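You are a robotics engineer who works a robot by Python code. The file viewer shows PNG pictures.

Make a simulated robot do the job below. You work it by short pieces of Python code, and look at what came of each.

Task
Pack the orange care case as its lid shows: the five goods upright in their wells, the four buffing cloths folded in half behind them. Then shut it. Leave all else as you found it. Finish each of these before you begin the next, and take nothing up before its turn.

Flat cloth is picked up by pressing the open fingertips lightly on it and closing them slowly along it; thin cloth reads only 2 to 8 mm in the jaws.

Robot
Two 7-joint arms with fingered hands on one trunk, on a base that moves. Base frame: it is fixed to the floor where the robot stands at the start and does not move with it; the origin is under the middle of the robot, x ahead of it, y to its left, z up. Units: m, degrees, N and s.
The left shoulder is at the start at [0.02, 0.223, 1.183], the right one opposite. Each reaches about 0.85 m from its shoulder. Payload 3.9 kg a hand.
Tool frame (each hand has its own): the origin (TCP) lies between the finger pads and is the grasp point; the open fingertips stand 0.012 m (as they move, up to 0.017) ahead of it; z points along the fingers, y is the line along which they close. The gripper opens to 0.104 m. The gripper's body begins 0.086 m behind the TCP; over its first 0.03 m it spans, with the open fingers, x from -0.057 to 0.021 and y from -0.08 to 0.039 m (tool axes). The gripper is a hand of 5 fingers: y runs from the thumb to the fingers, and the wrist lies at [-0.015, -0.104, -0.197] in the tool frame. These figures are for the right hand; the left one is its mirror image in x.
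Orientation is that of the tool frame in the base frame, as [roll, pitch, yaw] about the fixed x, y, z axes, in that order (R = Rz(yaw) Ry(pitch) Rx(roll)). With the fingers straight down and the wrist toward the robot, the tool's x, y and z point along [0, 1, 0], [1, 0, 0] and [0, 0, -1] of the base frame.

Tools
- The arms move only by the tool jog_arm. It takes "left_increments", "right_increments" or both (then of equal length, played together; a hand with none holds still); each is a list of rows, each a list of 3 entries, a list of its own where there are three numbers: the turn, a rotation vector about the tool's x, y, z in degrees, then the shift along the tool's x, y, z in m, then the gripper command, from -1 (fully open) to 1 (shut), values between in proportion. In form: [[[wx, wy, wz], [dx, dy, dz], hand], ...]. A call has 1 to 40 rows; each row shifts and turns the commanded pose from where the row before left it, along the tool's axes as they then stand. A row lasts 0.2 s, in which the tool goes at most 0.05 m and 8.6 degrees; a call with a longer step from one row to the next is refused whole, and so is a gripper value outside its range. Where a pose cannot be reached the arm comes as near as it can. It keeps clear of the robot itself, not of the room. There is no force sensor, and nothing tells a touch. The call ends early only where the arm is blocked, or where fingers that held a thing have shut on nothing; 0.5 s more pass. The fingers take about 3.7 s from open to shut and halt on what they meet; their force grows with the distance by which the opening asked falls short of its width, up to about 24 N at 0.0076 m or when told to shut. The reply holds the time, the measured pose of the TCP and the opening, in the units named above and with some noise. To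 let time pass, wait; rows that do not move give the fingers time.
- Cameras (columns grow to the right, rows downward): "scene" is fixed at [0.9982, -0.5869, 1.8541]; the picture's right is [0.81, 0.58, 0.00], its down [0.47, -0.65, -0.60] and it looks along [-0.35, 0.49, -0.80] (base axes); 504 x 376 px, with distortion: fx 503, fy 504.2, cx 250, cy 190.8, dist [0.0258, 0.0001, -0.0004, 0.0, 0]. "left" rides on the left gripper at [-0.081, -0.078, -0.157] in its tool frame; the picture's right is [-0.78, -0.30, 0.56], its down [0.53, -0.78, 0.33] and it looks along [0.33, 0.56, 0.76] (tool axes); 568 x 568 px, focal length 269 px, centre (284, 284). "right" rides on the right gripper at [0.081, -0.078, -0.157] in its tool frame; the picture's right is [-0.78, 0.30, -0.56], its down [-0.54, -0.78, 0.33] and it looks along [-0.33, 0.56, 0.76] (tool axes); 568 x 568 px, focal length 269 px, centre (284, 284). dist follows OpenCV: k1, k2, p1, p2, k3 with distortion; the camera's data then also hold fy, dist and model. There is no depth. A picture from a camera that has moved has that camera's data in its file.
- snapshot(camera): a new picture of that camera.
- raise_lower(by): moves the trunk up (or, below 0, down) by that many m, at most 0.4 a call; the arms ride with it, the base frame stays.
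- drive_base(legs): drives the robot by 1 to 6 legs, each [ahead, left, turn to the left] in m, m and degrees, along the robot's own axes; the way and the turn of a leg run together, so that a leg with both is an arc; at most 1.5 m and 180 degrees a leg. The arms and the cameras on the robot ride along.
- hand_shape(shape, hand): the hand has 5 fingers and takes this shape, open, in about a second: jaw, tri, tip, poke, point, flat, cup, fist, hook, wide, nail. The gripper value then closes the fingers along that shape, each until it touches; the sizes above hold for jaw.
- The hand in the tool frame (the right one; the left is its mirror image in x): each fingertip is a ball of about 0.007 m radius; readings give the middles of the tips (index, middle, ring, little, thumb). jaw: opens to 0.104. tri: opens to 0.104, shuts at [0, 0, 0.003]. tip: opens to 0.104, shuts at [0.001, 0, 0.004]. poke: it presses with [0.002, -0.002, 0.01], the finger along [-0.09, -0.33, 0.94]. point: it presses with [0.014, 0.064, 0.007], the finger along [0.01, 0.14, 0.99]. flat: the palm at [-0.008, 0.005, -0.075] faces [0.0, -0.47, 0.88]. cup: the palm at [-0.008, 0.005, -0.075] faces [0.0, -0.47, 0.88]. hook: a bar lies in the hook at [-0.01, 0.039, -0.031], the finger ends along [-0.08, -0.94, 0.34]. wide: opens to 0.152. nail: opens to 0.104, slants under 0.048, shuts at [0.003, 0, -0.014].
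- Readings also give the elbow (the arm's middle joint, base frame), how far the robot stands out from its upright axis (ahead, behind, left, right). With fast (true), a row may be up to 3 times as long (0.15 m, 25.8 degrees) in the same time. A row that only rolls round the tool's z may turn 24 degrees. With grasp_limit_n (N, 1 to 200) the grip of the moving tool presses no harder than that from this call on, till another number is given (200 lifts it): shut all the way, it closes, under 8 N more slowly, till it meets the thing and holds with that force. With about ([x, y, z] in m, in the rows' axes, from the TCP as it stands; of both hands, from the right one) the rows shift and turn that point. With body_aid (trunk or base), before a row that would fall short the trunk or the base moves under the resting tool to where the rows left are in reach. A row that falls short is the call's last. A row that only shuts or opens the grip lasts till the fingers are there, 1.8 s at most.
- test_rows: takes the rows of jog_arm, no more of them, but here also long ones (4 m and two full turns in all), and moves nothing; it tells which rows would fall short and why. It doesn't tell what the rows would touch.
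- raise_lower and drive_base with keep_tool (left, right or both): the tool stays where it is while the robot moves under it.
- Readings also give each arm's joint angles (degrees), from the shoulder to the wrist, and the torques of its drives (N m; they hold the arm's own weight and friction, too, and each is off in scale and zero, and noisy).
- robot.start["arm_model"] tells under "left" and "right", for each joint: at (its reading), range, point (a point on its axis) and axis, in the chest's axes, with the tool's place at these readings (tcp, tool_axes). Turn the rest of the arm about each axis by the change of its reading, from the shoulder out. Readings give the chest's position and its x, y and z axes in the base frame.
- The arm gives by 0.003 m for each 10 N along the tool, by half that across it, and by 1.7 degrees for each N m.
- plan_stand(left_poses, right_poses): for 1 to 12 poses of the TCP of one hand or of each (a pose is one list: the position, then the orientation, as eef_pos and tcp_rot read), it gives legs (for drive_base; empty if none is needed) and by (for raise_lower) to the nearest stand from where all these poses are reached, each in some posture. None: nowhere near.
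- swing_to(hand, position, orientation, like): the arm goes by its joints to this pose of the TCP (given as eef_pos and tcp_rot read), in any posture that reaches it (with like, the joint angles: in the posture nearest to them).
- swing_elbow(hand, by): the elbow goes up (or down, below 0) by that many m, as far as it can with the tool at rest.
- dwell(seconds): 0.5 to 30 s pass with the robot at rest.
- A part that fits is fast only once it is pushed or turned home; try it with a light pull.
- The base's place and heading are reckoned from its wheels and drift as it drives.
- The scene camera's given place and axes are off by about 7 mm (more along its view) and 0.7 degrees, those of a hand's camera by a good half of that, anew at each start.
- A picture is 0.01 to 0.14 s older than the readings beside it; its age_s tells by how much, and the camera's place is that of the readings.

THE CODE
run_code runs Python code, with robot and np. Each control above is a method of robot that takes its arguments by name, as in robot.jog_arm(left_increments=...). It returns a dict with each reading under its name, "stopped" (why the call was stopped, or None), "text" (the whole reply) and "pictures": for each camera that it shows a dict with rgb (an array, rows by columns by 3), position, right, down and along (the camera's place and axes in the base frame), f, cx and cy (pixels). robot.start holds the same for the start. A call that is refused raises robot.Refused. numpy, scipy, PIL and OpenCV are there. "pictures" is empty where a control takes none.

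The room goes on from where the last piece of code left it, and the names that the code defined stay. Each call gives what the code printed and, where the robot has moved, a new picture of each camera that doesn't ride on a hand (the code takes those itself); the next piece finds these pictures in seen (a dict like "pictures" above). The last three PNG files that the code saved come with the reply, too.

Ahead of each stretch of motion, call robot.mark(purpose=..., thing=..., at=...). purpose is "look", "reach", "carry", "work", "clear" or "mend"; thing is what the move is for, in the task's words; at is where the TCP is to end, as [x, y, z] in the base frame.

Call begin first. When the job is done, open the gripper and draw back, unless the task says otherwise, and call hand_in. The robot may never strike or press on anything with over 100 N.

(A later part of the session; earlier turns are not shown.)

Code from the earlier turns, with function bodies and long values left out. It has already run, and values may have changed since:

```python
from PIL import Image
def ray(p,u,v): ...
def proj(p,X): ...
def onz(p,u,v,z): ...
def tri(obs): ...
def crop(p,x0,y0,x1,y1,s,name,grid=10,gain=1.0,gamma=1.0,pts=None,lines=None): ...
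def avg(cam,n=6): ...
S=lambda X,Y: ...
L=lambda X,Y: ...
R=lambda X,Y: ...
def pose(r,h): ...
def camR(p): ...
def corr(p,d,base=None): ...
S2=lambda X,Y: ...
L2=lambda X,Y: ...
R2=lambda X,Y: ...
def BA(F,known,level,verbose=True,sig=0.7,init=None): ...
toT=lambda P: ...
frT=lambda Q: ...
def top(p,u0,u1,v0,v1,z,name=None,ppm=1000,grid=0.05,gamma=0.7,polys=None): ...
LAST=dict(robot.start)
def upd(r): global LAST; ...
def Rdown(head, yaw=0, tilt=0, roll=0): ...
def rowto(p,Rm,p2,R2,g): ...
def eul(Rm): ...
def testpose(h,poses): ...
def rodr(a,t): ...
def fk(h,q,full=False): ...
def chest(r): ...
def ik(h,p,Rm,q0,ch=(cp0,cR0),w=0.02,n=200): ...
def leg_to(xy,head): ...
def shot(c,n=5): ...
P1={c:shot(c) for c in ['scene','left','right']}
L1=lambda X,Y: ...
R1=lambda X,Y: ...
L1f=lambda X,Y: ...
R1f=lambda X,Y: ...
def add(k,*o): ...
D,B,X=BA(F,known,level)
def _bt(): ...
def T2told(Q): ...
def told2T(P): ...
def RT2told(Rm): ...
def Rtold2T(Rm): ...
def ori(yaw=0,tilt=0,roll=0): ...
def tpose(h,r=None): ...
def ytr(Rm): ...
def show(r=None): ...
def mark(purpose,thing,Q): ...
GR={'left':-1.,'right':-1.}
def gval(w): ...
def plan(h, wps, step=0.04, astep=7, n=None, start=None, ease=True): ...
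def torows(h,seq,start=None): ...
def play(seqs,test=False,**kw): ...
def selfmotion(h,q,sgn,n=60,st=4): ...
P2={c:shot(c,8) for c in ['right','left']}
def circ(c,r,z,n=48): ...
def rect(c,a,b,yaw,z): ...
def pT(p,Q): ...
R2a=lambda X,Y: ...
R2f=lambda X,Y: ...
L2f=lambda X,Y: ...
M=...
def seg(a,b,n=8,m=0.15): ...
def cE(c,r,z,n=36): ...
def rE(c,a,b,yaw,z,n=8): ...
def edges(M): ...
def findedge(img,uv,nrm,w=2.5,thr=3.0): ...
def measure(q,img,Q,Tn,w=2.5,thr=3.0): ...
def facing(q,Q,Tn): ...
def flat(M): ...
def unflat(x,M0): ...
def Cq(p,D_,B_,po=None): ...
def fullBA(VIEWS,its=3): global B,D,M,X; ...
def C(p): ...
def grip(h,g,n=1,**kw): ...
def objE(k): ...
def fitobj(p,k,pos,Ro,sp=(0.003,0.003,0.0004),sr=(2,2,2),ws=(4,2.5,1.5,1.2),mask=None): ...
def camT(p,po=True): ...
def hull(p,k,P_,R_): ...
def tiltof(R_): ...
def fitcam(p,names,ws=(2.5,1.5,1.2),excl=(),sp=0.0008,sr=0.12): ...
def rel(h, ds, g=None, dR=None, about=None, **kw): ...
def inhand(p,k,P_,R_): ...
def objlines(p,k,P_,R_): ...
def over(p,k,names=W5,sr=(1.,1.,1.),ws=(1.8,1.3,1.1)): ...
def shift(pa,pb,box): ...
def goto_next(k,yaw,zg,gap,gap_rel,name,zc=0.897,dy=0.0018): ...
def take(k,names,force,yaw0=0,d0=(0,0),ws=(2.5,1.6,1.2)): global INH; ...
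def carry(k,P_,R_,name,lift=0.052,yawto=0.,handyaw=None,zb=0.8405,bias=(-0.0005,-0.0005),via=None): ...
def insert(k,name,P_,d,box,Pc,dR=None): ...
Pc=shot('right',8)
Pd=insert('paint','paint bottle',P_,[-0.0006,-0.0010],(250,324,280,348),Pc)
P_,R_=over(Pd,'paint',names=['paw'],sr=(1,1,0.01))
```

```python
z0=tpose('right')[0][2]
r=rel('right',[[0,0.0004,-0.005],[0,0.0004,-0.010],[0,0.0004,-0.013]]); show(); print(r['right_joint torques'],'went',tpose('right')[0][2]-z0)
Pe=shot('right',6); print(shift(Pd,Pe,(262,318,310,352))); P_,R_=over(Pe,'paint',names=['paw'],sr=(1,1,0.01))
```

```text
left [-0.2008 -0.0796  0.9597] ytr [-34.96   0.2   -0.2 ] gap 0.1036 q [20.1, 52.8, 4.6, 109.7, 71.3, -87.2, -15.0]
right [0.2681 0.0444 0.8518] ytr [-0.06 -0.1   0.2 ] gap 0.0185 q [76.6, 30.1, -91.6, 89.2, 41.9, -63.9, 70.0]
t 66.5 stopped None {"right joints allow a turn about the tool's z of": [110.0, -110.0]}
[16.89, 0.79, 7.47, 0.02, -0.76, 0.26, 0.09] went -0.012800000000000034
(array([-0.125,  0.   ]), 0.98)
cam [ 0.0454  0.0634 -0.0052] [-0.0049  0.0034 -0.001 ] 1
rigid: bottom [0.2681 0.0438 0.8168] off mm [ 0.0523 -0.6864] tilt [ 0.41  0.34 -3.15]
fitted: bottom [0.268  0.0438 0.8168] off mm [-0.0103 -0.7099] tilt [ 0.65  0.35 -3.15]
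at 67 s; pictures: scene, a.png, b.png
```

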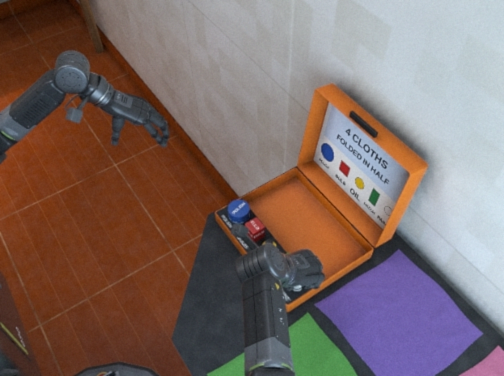

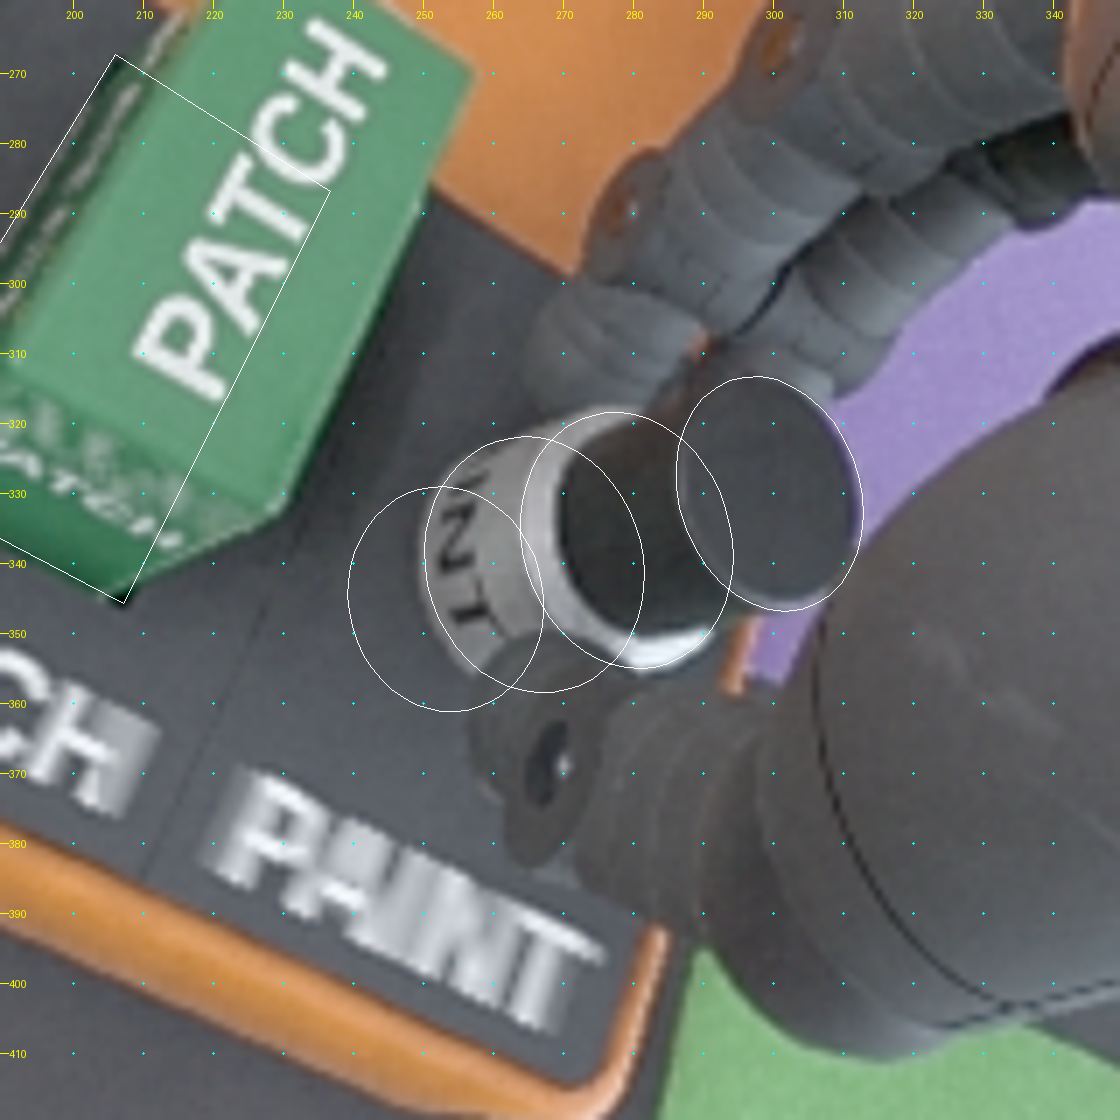

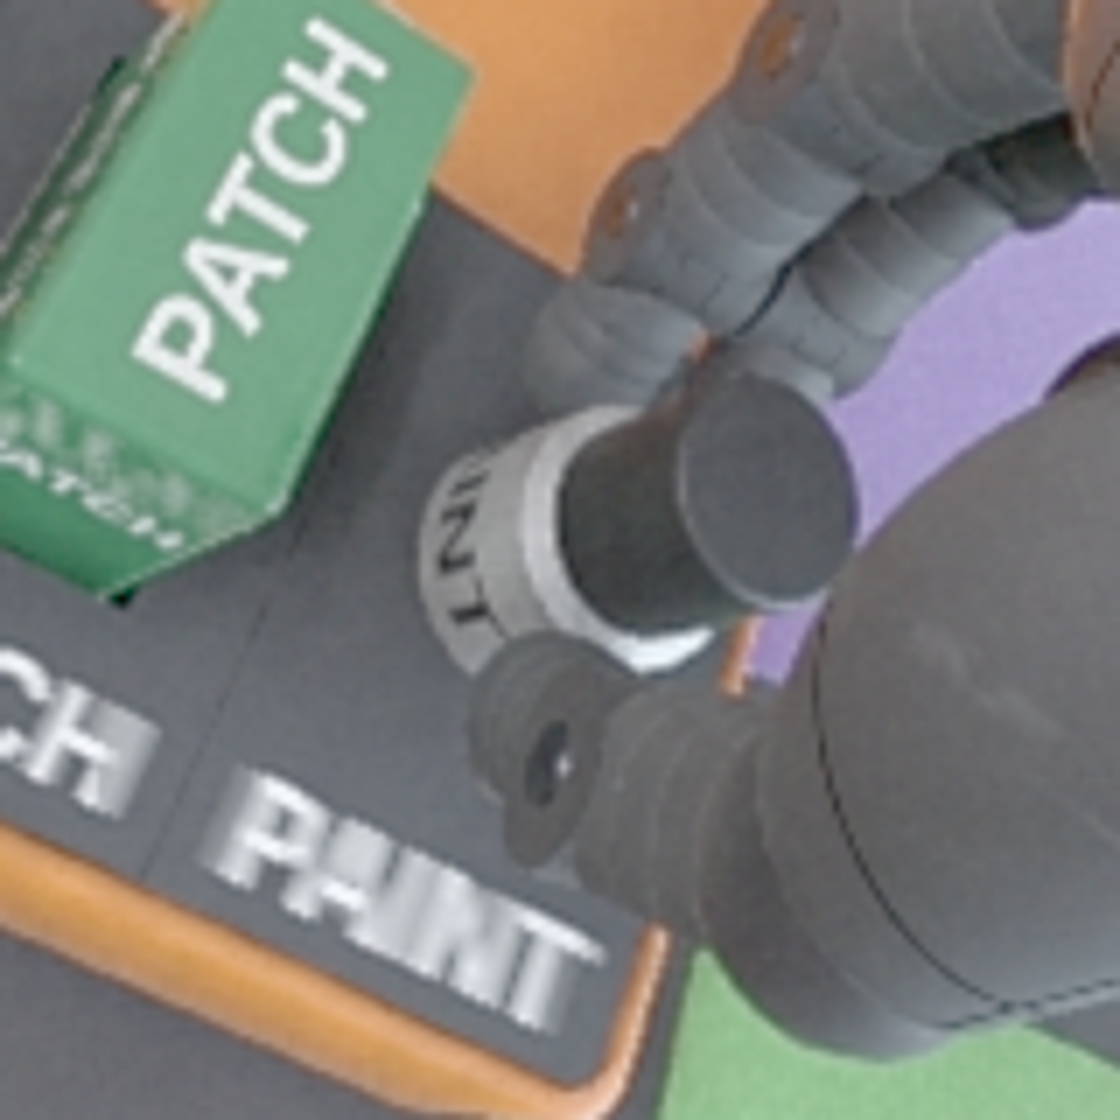

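```python
for k in ['greenFL','greenFR','greenBR','greenBL','purpFL','purpFR','purpBR','purpBL','blueFL','blueFR','blueBL','pinkFL','pinkBL','pinkBR','caseBL','caseBR','foamL','foamR','lidTL','lidTR','lidTLb']: print(k,toT(X[k]))
ch=chest(LAST); print('chest',told2T(ch[0]))
qn=[76,30,-91,89,42,-64,70]
def ikT(h,Q,Rr,q0=qn,ch_=None,w=0.003):
    q,e,ea,el=ik(h,T2told(Q),RT2told(Rr),q0,ch_ or chest(LAST),w=w,n=80); return q.round(0),round(e,4),round(ea,1),told2T(el).round(3)
for nm,uc,v,z,t in [('pick',0.445,-0.09,0.813,1),('lift',0.40,-0.07,1.0,15),('lift',0.445,-0.09,0.96,10),('hang',0.1465,0.09,1.0,15),('down',0.1465,0.09,0.93,15),('end',0.1465,0.212,0.82,0),('end',0.1465,0.212,0.82,10),('end',0.1465,0.212,0.82,18)]:
    for h,sg in [('left',-1),('right',1)]: print(nm,t,h,ikT(h,[uc+sg*0.105,v,z],ori(sg*8,t)))
top(P1['right'],0.25,0.9,-0.28,0.36,0.803,'a.png',1500)
top(P2['left'],-0.1,0.5,-0.6,0.1,0.0,'b.png',1200)
top(P2['right'],-0.1,0.5,-0.6,0.1,0.0,'c.png',1200)
```

```text
greenFL [ 0.3091 -0.2142  0.802 ]
greenFR [ 0.559  -0.2234  0.802 ]
greenBR [0.5705 0.0282 0.802 ]
greenBL [0.3205 0.0383 0.802 ]
purpFL [0.3139 0.06   0.802 ]
purpFR [0.5633 0.0611 0.802 ]
purpBR [0.5665 0.3129 0.802 ]
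purpBL [0.3164 0.3139 0.8018]
blueFL [ 0.5931 -0.2204  0.8018]
blueFR [ 0.8452 -0.2189  0.802 ]
blueBL [0.5944 0.0331 0.8021]
pinkFL [0.5849 0.0652 0.8018]
pinkBL [0.6002 0.3193 0.8018]
pinkBR [0.845  0.306  0.8019]
caseBL [-0.0001  0.2465  0.8357]
caseBR [0.2941 0.2452 0.835 ]
foamL [0.0014 0.0768 0.8347]
foamR [0.2922 0.077  0.8346]
lidTL [0.0003 0.2844 1.0801]
lidTR [0.2925 0.2842 1.0813]
lidTLb [0.0011 0.3352 1.0747]
chest [ 0.1489 -0.5431  1.1829]
pick 1 left (array([ 67., -10., -94.,  77.,  28., -81.,  87.]), 0.0, 0.0, array([ 0.01 , -0.212,  1.045]))
pick 1 right (array([ 67.,  78., -94., 105.,  52., -30.,  39.]), 0.0, 0.0, array([ 0.691, -0.441,  1.146]))
lift 15 left (array([ 88.,  -1., -90., 100.,  34., -94.,  92.]), 0.0, 0.0, array([-0.04 , -0.172,  1.16 ]))
lift 15 right (array([ 83.,  86., -85., 123.,  56., -43.,  42.]), 0.0, 0.0, array([ 0.698, -0.477,  1.178]))
lift 10 left (array([ 84.,  -9., -91.,  91.,  35., -93.,  92.]), 0.0, 0.0, array([ 0.006, -0.183,  1.136]))
lift 10 right (array([ 80.,  90., -87., 118.,  64., -39.,  30.]), 0.0, 0.0, array([ 0.7 , -0.5 ,  1.18]))
hang 15 left (array([ 86.,  37., -85.,  97.,  40., -63.,  63.]), 0.0, 0.0, array([-0.249, -0.222,  1.154]))
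hang 15 right (array([ 86.,  32., -85.,  94.,  41., -62.,  62.]), 0.0, 0.0, array([ 0.538, -0.228,  1.154]))
down 15 left (array([ 79.,  37., -87.,  95.,  32., -58.,  68.]), 0.0, 0.0, array([-0.246, -0.226,  1.119]))
down 15 right (array([ 79.,  32., -87.,  92.,  32., -57.,  66.]), 0.0, 0.0, array([ 0.534, -0.232,  1.117]))
end 0 left (array([ 76.,  -5., -83.,   3.,  79., -38.,   2.]), 0.0071, 0.5, array([-0.016, -0.186,  1.097]))
end 0 right (array([ 76.,  -8., -88.,   3.,  82., -37.,   3.]), 0.0222, 0.2, array([ 0.314, -0.199,  1.094]))
end 10 left (array([ 73.,  11., -87.,  36.,  52., -33.,  37.]), 0.0, 0.0, array([-0.11 , -0.189,  1.078]))
end 10 right (array([ 73.,   3., -85.,  25.,  58., -30.,  28.]), 0.0, 0.0, array([ 0.376, -0.199,  1.079]))
end 18 left (array([ 71.,  16., -88.,  46.,  32., -29.,  57.]), 0.0, 0.0, array([-0.136, -0.197,  1.066]))
end 18 right (array([ 71.,   9., -88.,  38.,  36., -26.,  52.]), 0.0, 0.0, array([ 0.412, -0.205,  1.067]))
at 67 s; pictures: a.png, b.png, c.png
```

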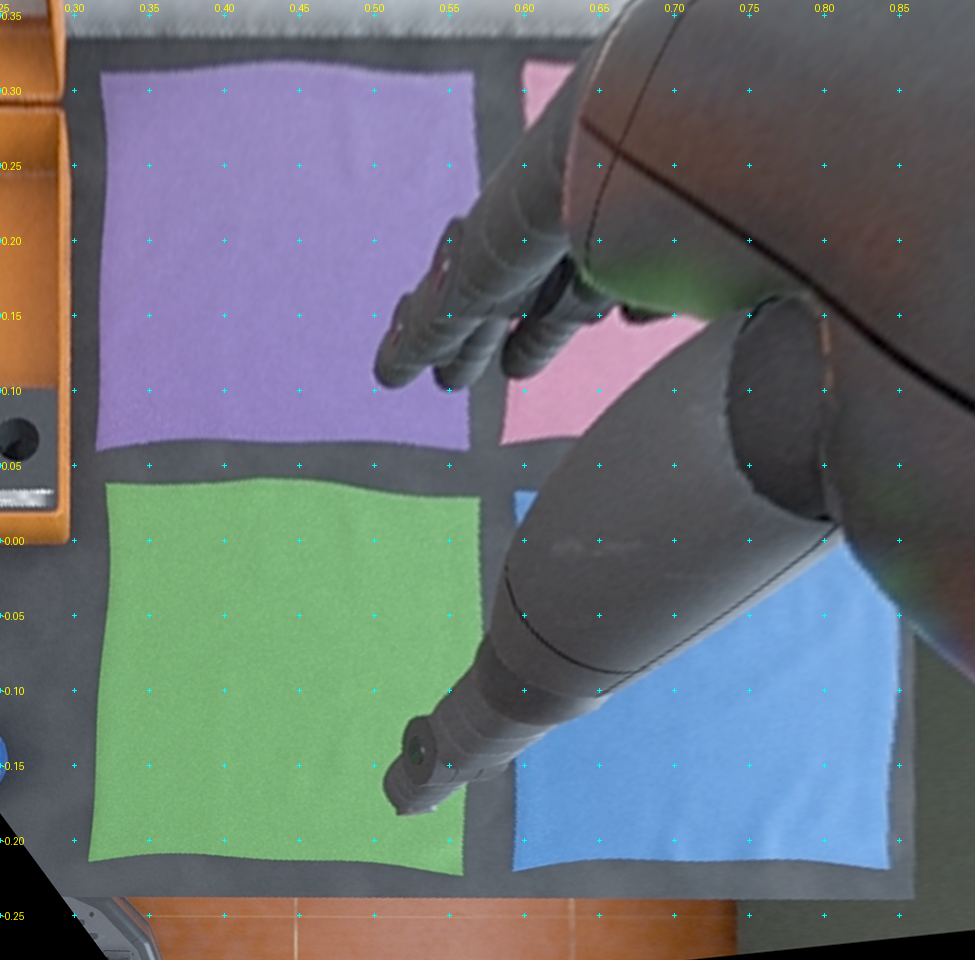

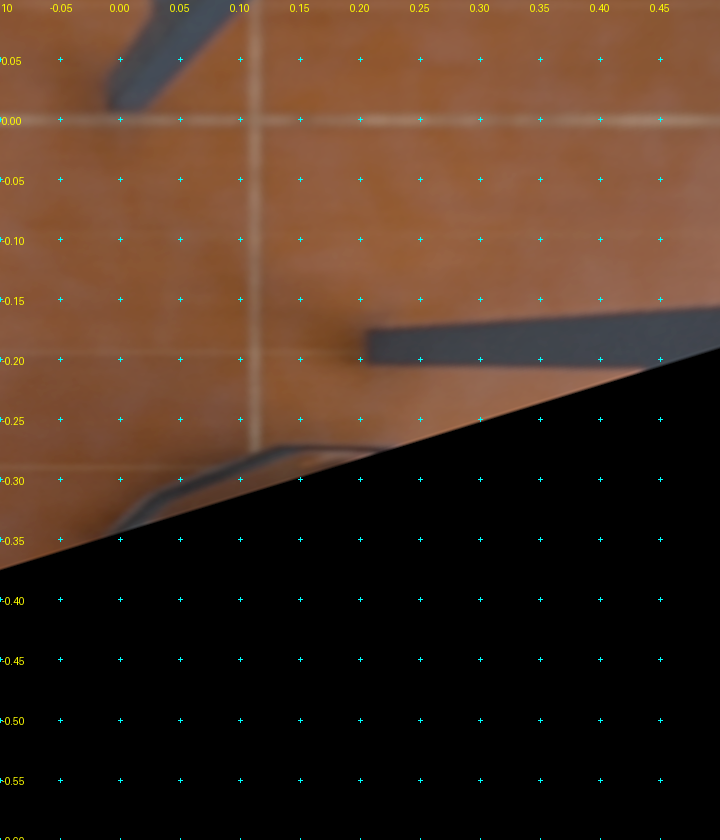

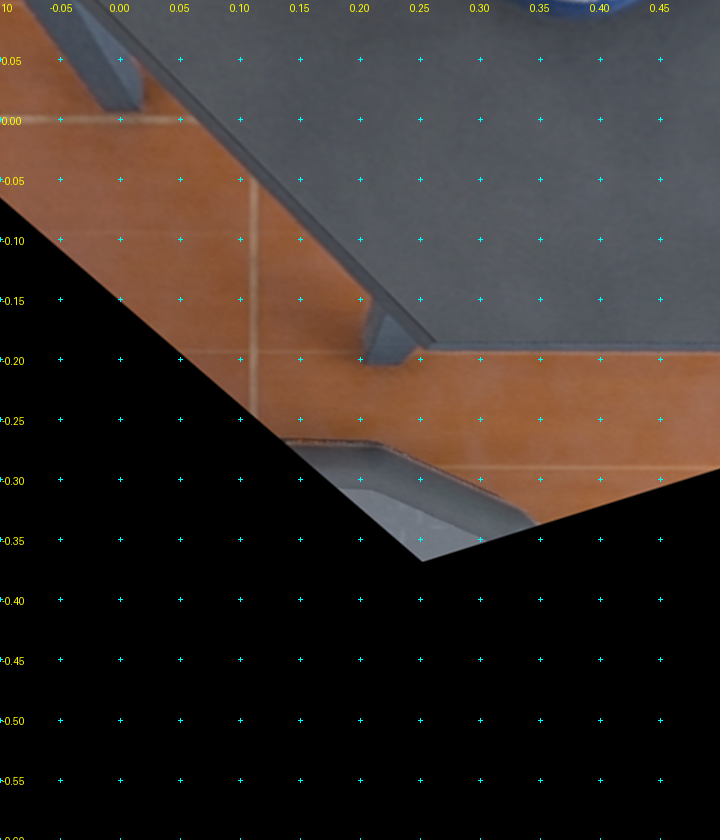

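```python
def both(wl,wr,**kw):
    n=max(len(plan('left',wl,**kw)),len(plan('right',wr,**kw)))
    return {'left':plan('left',wl,n=n,**kw),'right':plan('right',wr,n=n,**kw)}
def go(seqs,purpose,thing,**kw):
    t=play(seqs,test=True); assert 'every row' in t,t
    h='right' if 'right' in seqs else 'left'
    mark(purpose,thing,seqs[h][-1][0]); r=play(seqs,**kw); show(); return r
tp,tR=tpose('right')
mark('clear','paint bottle',tp+[0,0,0.05]); grip('right',gval(0.044))
r=upd(robot.hand_shape(shape='tri',hand='left'))
g=gval(0.044); GL=np.array([0.339,-0.0856]); GRt=np.array([0.551,-0.0945]); YL,YR=-7.4,2.6
sq=both([([0.05,-0.11,0.93],ori(-20),gval(0.07)),([0.27,-0.095,0.885],ori(YL),g),([*GL,0.84],ori(YL,1),g)],
        [([tp[0],tp[1],0.897],tR,g),([0.30,0.03,0.915],tR,g),([0.50,-0.075,0.885],ori(YR),g),([*GRt,0.84],ori(YR,1),g)],step=0.042)
print(len(sq['left']),play(sq,test=True))
print(np.round([np.linalg.norm(a[0]-b[0]) for a,b in zip(sq['left'],sq['right'])],3))
```

```text
16 every row is in reach
left fingertips at the last pose, as now bent (base frame): [[0.813, -0.228, 0.837], [0.798, -0.219, 0.836], [0.753, -0.272, 0.891], [0.742, -0.268, 0.896], [0.752, -0.328, 0.836]]
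right fingertips at the last pose, as now bent (base frame): [[0.975, -0.324, 0.836], [0.991, -0.329, 0.836], [0.997, -0.369, 0.895], [1.008, -0.374, 0.901], [0.966, -0.383, 0.836]]
[0.475 0.436 0.411 0.396 0.379 0.362 0.345 0.328 0.309 0.291 0.273 0.256 0.241 0.226 0.216 0.212]
at 69 s; pictures: scene
```

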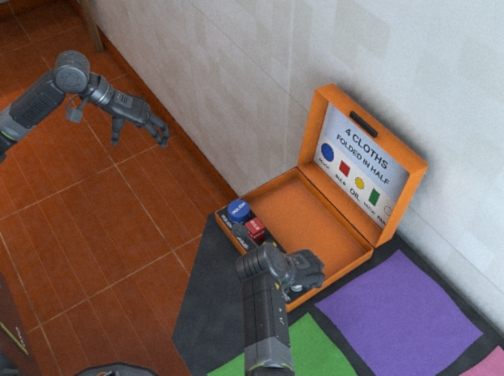

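```python
r=go(sq,'reach','green buffing cloth')
def pics(n=4,save=True,gam=0.8):
    p={c:shot(c,n) for c in ['left','right']}
    if save:
        for c in p: crop(p[c],0,0,568,568,2,c+'.png',grid=50,gamma=gam)
    return p
P3=pics(); print(r['left_fingertips'],r['right_fingertips'],r['left_joint torques'],r['right_joint torques'])
```

```text
left [ 0.339  -0.0871  0.8389] ytr [-7.36  1.    0.5 ] gap 0.0434 q [62.2, -9.2, -84.7, 79.6, 21.8, -87.5, 79.9]
right [ 0.5504 -0.095   0.8389] ytr [2.34 1.3  0.  ] gap 0.043 q [72.2, 80.5, -96.1, 110.9, 46.7, -36.9, 48.8]
t 73.7 stopped None {"left joints allow a turn about the tool's z of": [130.0, -30.0], "right joints allow a turn about the tool's z of": [140.0, -10.0]}
[[-0.0089, 0.0284, 0.004], [0.0082, 0.0293, 0.0047], [0.0248, -0.0072, -0.0551], [0.0356, -0.008, -0.0615], [0.0002, -0.0304, 0.0037]] [[0.0091, 0.0286, 0.0037], [-0.0073, 0.0286, 0.0043], [-0.0249, -0.007, -0.0562], [-0.037, -0.0078, -0.0613], [0.0002, -0.0305, 0.0033]] [13.75, -4.62, 7.01, 3.51, -0.39, -0.06, -0.33] [8.27, 4.56, 7.25, 0.08, -0.33, 0.44, 0.01]
at 74 s; pictures: scene, left.png, right.png
```

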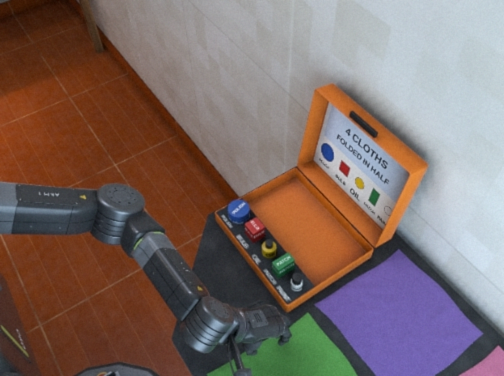

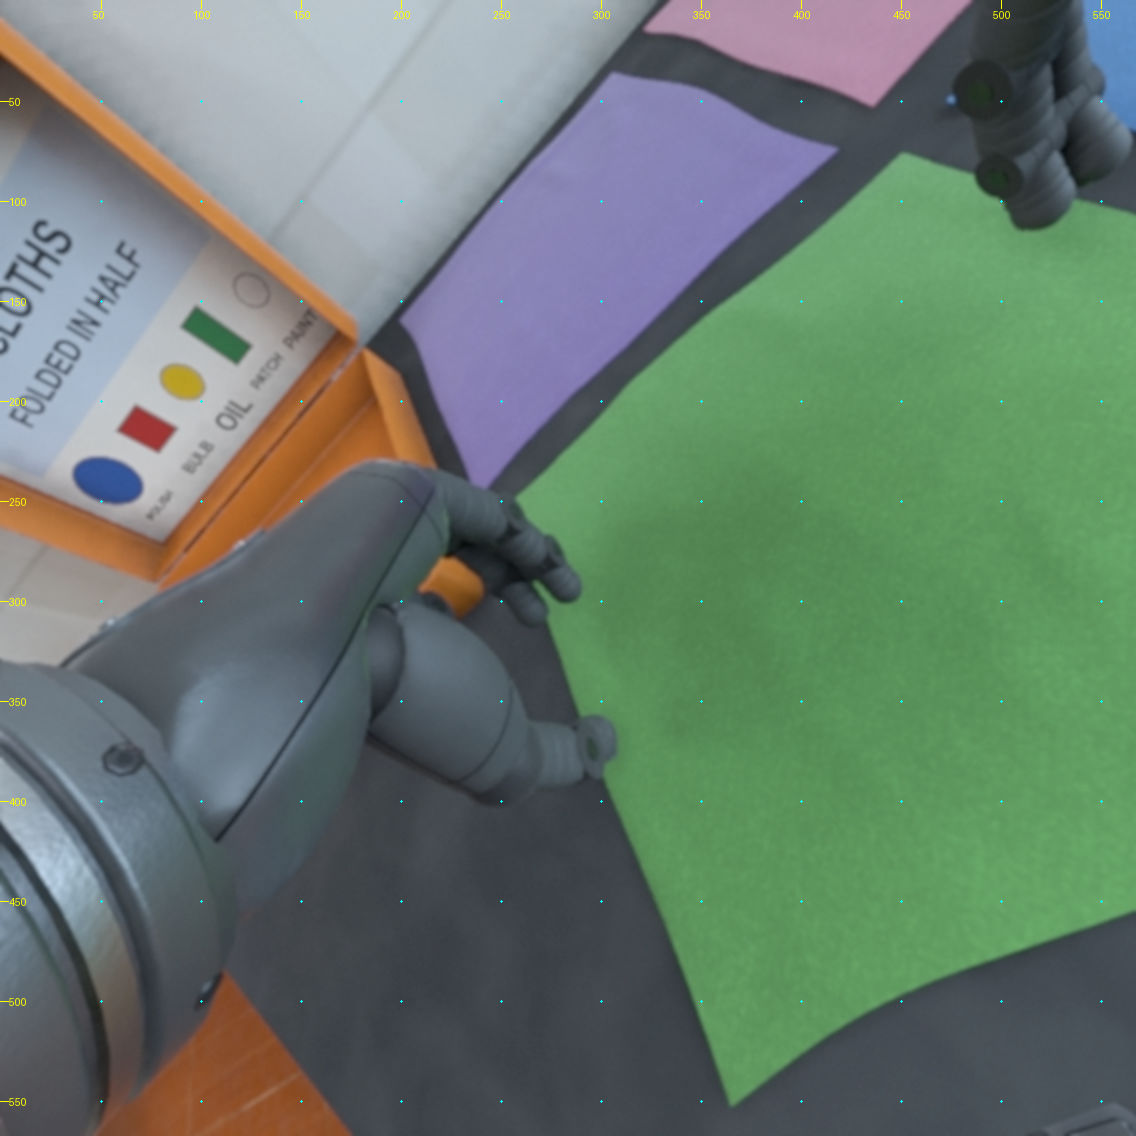

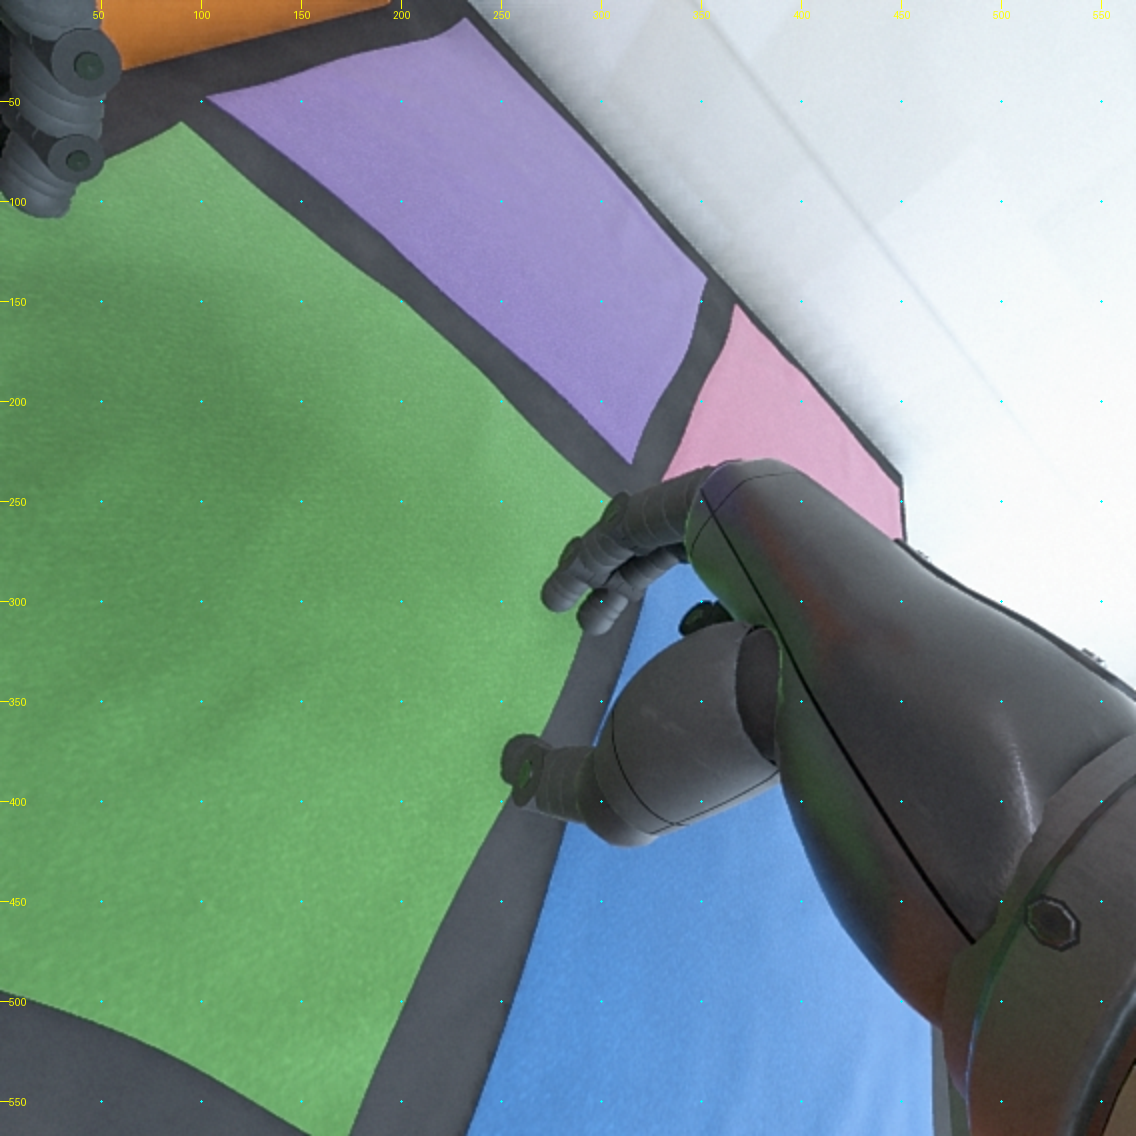

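```python
ZP=0.8112
sq={h:[(np.array([*G_,z]),ori(Y,0.8),g) for z in (0.829,0.819,0.814,ZP)] for h,G_,Y in [('left',GL,YL),('right',GRt,YR)]}
r=go(sq,'reach','green buffing cloth')
print(r['left_fingertips'],r['right_fingertips'],r['left_joint torques'],r['right_joint torques'],sep='\n')
def tipsT(h):
    p,Rm=tpose(h); return p+np.array(LAST[h+'_fingertips'])@Rm.T
print(tipsT('left')[[0,1,4]],tipsT('right')[[0,1,4]])
```

```text
left [ 0.3395 -0.0855  0.8125] ytr [-7.36  0.7   0.1 ] gap 0.0437 q [59.9, -9.3, -85.8, 76.7, 20.0, -83.9, 80.2]
right [ 0.5507 -0.0944  0.8117] ytr [2.84 0.6  0.  ] gap 0.043 q [69.2, 78.2, -96.8, 107.7, 44.0, -34.1, 50.4]
t 74.8 stopped None {"left joints allow a turn about the tool's z of": [120.0, -30.0], "right joints allow a turn about the tool's z of": [150.0, -10.0]}
[[-0.0089, 0.0284, 0.004], [0.0082, 0.0293, 0.0047], [0.0248, -0.0072, -0.0551], [0.0356, -0.008, -0.0615], [0.0002, -0.0304, 0.0037]]
[[0.0091, 0.0286, 0.0037], [-0.0073, 0.0286, 0.0043], [-0.0249, -0.007, -0.0562], [-0.037, -0.0078, -0.0613], [0.0002, -0.0305, 0.0033]]
[11.92, -4.69, 6.13, 2.87, -0.26, 0.0, -0.4]
[8.12, 4.67, 6.55, 0.05, -0.34, 0.44, 0.03]
[[ 0.352  -0.0584  0.8088]
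 [ 0.3352 -0.0553  0.8082]
 [ 0.3355 -0.1155  0.8084]] [[ 0.5402 -0.0662  0.8083]
 [ 0.5566 -0.0654  0.8077]
 [ 0.552  -0.1248  0.8081]]
at 75 s; pictures: scene
```

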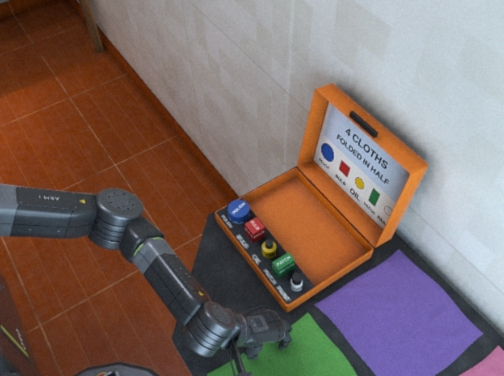

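```python
def pinch(dzl=0.0005,dzr=0.001,gaps=(0.038,0.032,0.026,0.020,0.014,0)):
    rows=lambda dz:[[[0,0,0],[0,0,dz if i==0 else 0],gval(w)] for i,w in enumerate((0.044,)+tuple(gaps))]
    r=upd(robot.jog_arm(left_increments=rows(dzl),right_increments=rows(dzr),grasp_limit_n=200)); GR['left']=GR['right']=1.; show()
    print(r['left_fingertips'],r['right_fingertips'],r['left_joint torques'],r['right_joint torques'],sep='\n'); return r
mark('work','green buffing cloth',tpose('right')[0])
r=pinch(); P3=pics()
```

```text
left [ 0.3398 -0.0863  0.8123] ytr [-7.36  0.7  -0.3 ] gap 0.0 q [59.7, -9.1, -85.7, 77.0, 19.8, -83.8, 80.4]
right [ 0.5518 -0.094   0.8115] ytr [2.84 0.5  0.  ] gap 0.0 q [69.2, 78.2, -96.8, 107.5, 44.3, -34.1, 50.0]
t 78.9 stopped stopped in row 7 (right hand): the held thing left the tool; the commanded pose is now the measured one {"left joints allow a turn about the tool's z of": [120.0, -30.0], "right joints allow a turn about the tool's z of": [150.0, -10.0], 'stopped in row 7 (right hand)': 'the held thing left the tool; the commanded pose is now the measured one'}
[[-0.008, 0.0044, 0.0037], [0.0094, 0.0005, 0.0042], [0.024, -0.0073, -0.0632], [0.0353, -0.008, -0.069], [0.0004, -0.0003, 0.0026]]
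[[0.0091, 0.0011, 0.0039], [-0.0095, -0.0014, 0.0032], [-0.0236, -0.0067, -0.0622], [-0.0358, -0.0073, -0.0677], [0.0002, -0.0011, 0.0034]]
[12.74, -3.82, 6.46, 3.78, -0.39, -0.19, -0.33]
[8.95, 4.62, 6.89, -0.07, -0.4, 0.23, 0.08]
at 79 s; pictures: scene, left.png, right.png
```

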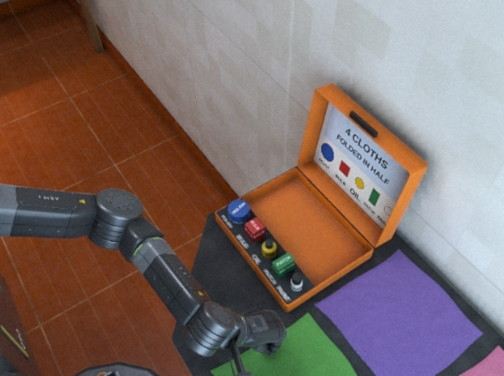

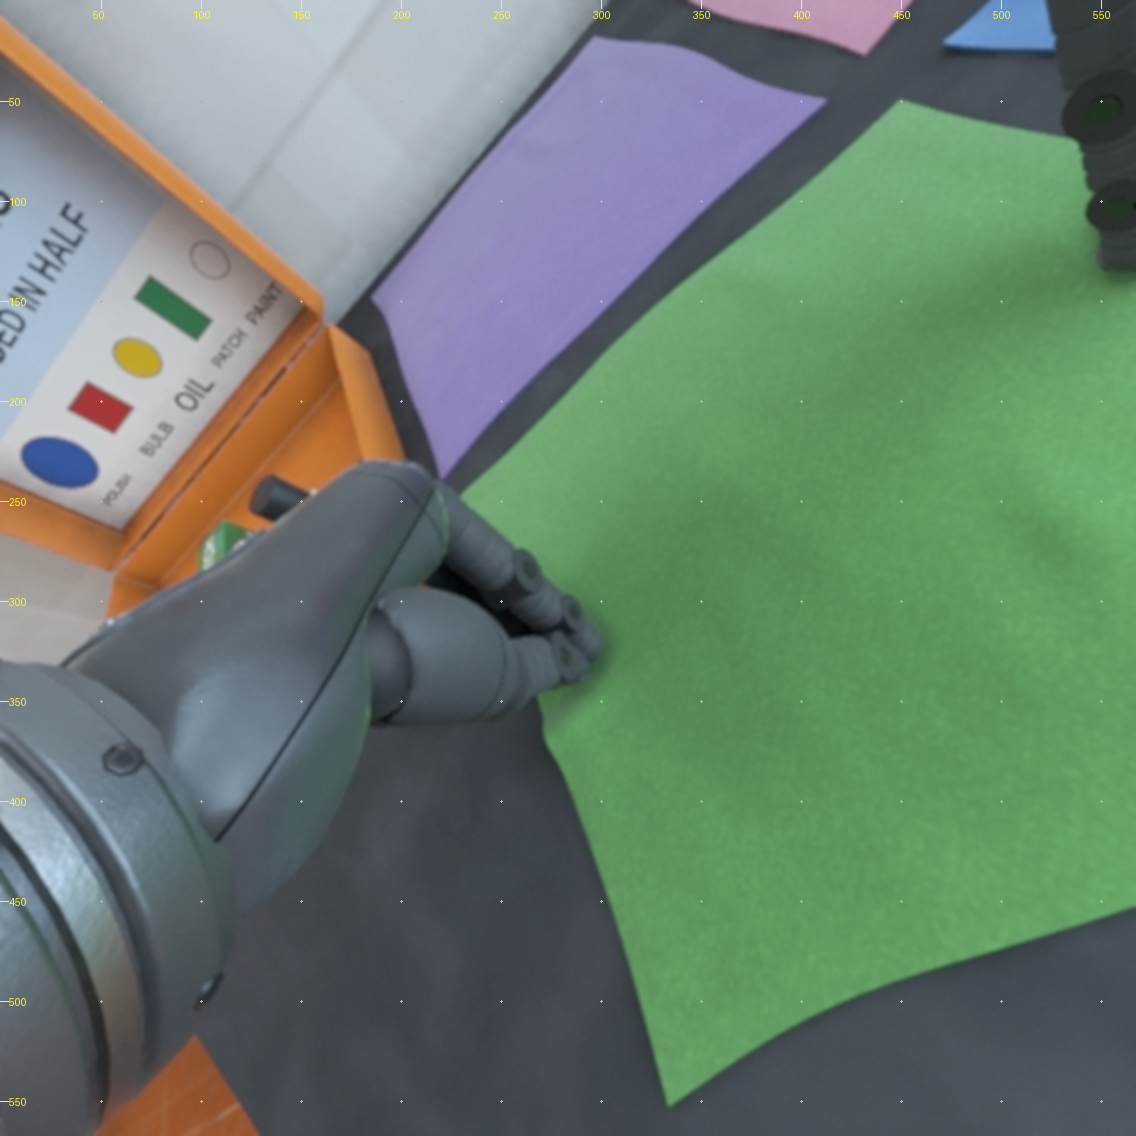

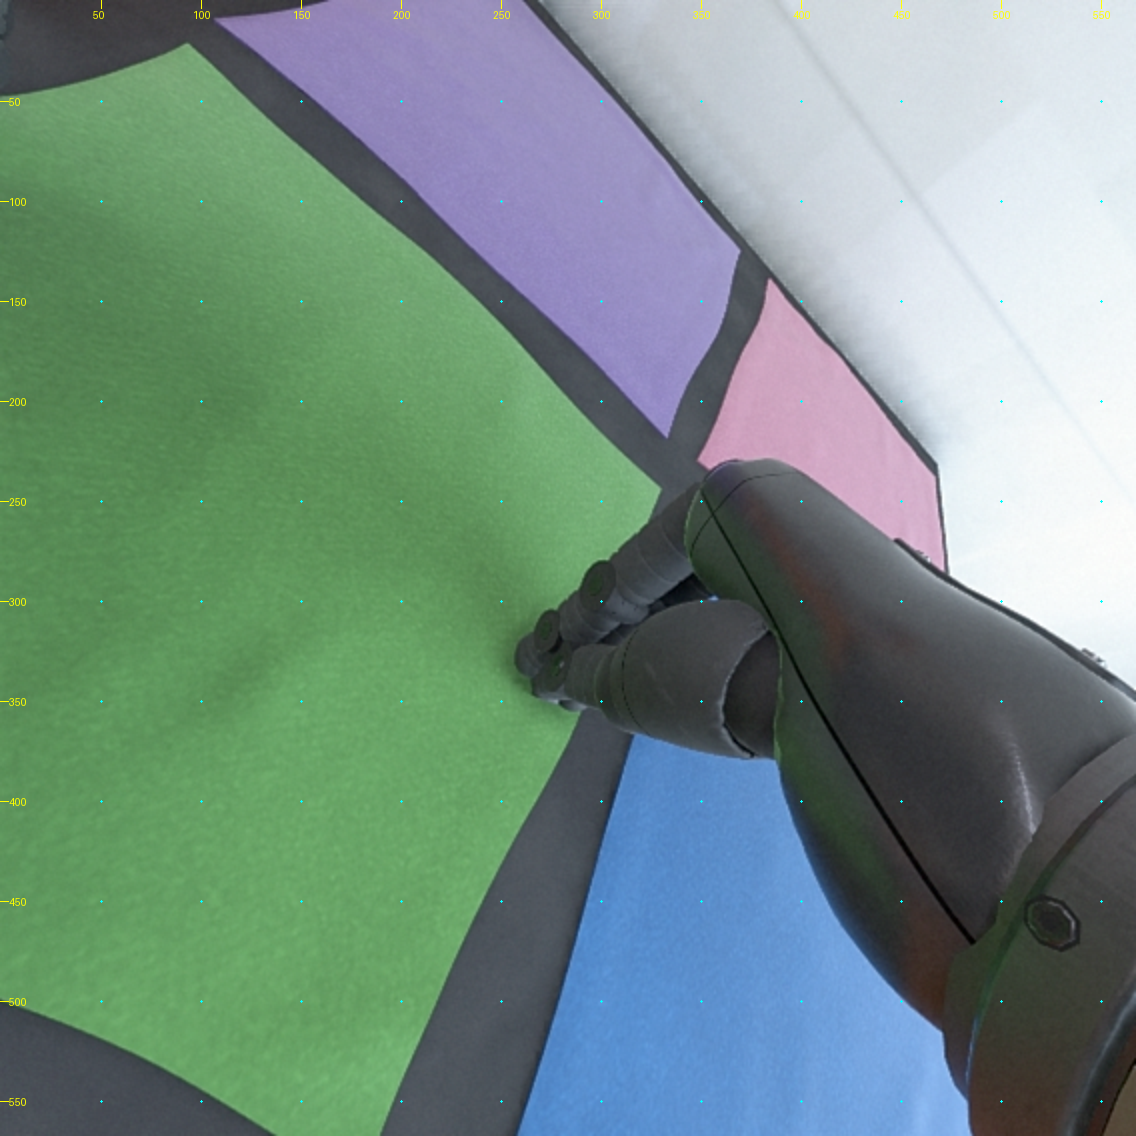

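```python
gq=[toT(X[k])[:2] for k in ['greenFL','greenFR','greenBR','greenBL']]
a=top(P3['left'],0.27,0.62,-0.26,0.10,0.802,'a.png',2000,polys=[gq]); b=top(P3['right'],0.27,0.62,-0.26,0.10,0.802,'b.png',2000,polys=[gq])
im=Image.new('RGB',(1400,720)); im.paste(a,(0,0)); im.paste(b,(700,0)); im.save('a.png')
crop(P3['left'],230,270,350,400,8,'b.png',gamma=0.7); crop(P3['right'],210,270,340,400,8,'c.png',gamma=0.7)
```

```text
at 79 s; pictures: a.png, b.png, c.png
```

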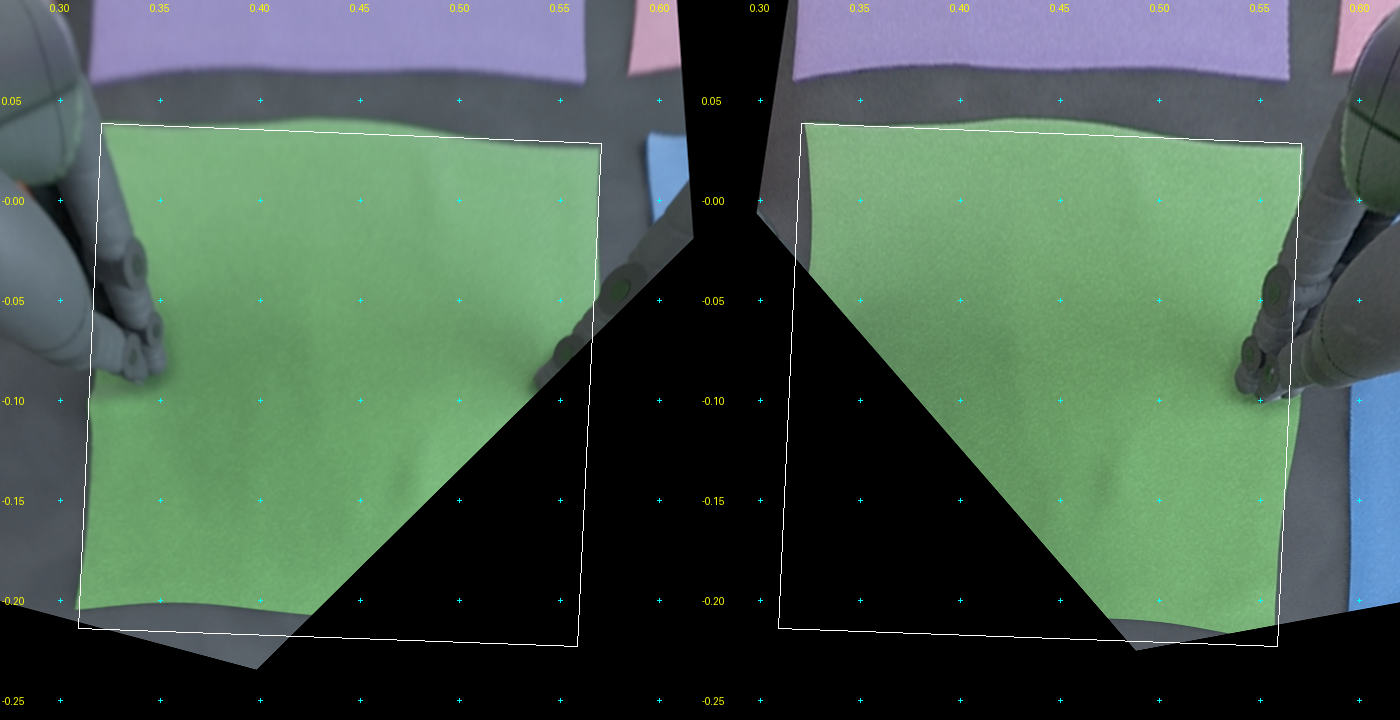

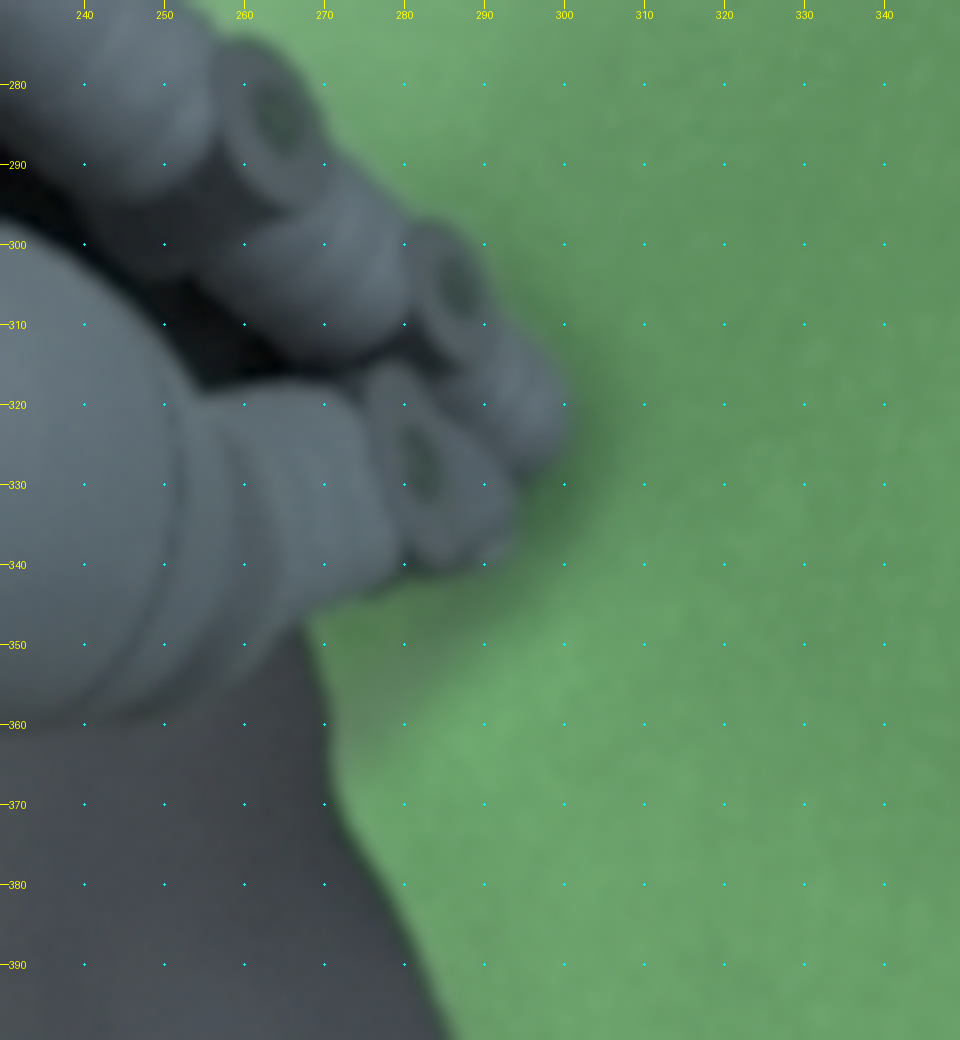

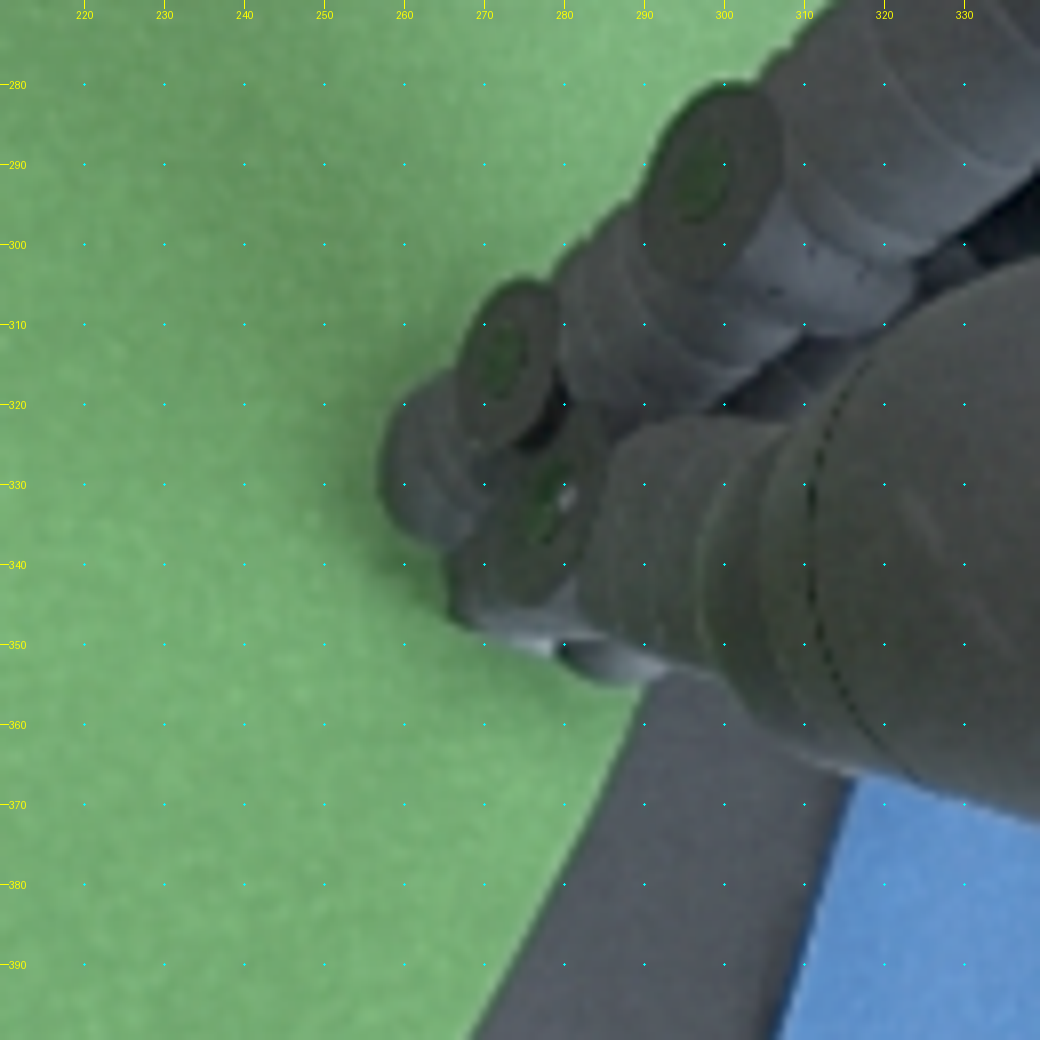

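```python
UL,UR=0.352,0.538
sq=both([([0.340,-0.086,0.835],ori(YL,1),1)],[([0.551,-0.094,0.835],ori(YR,1),1)],step=0.015)
r=go(sq,'mend','green buffing cloth'); P3=pics()
```

```text
left [ 0.3401 -0.0857  0.8348] ytr [-7.36  1.    0.2 ] gap 0.0 q [64.0, -9.1, -87.3, 78.9, 24.0, -85.7, 82.1]
right [ 0.5507 -0.0936  0.8354] ytr [ 2.94  0.9  -0.3 ] gap 0.0 q [71.4, 79.9, -95.6, 110.0, 47.1, -36.8, 47.7]
t 81.3 stopped None {"left joints allow a turn about the tool's z of": [130.0, -30.0], "right joints allow a turn about the tool's z of": [140.0, -10.0]}
at 81 s; pictures: scene, left.png, right.png
```

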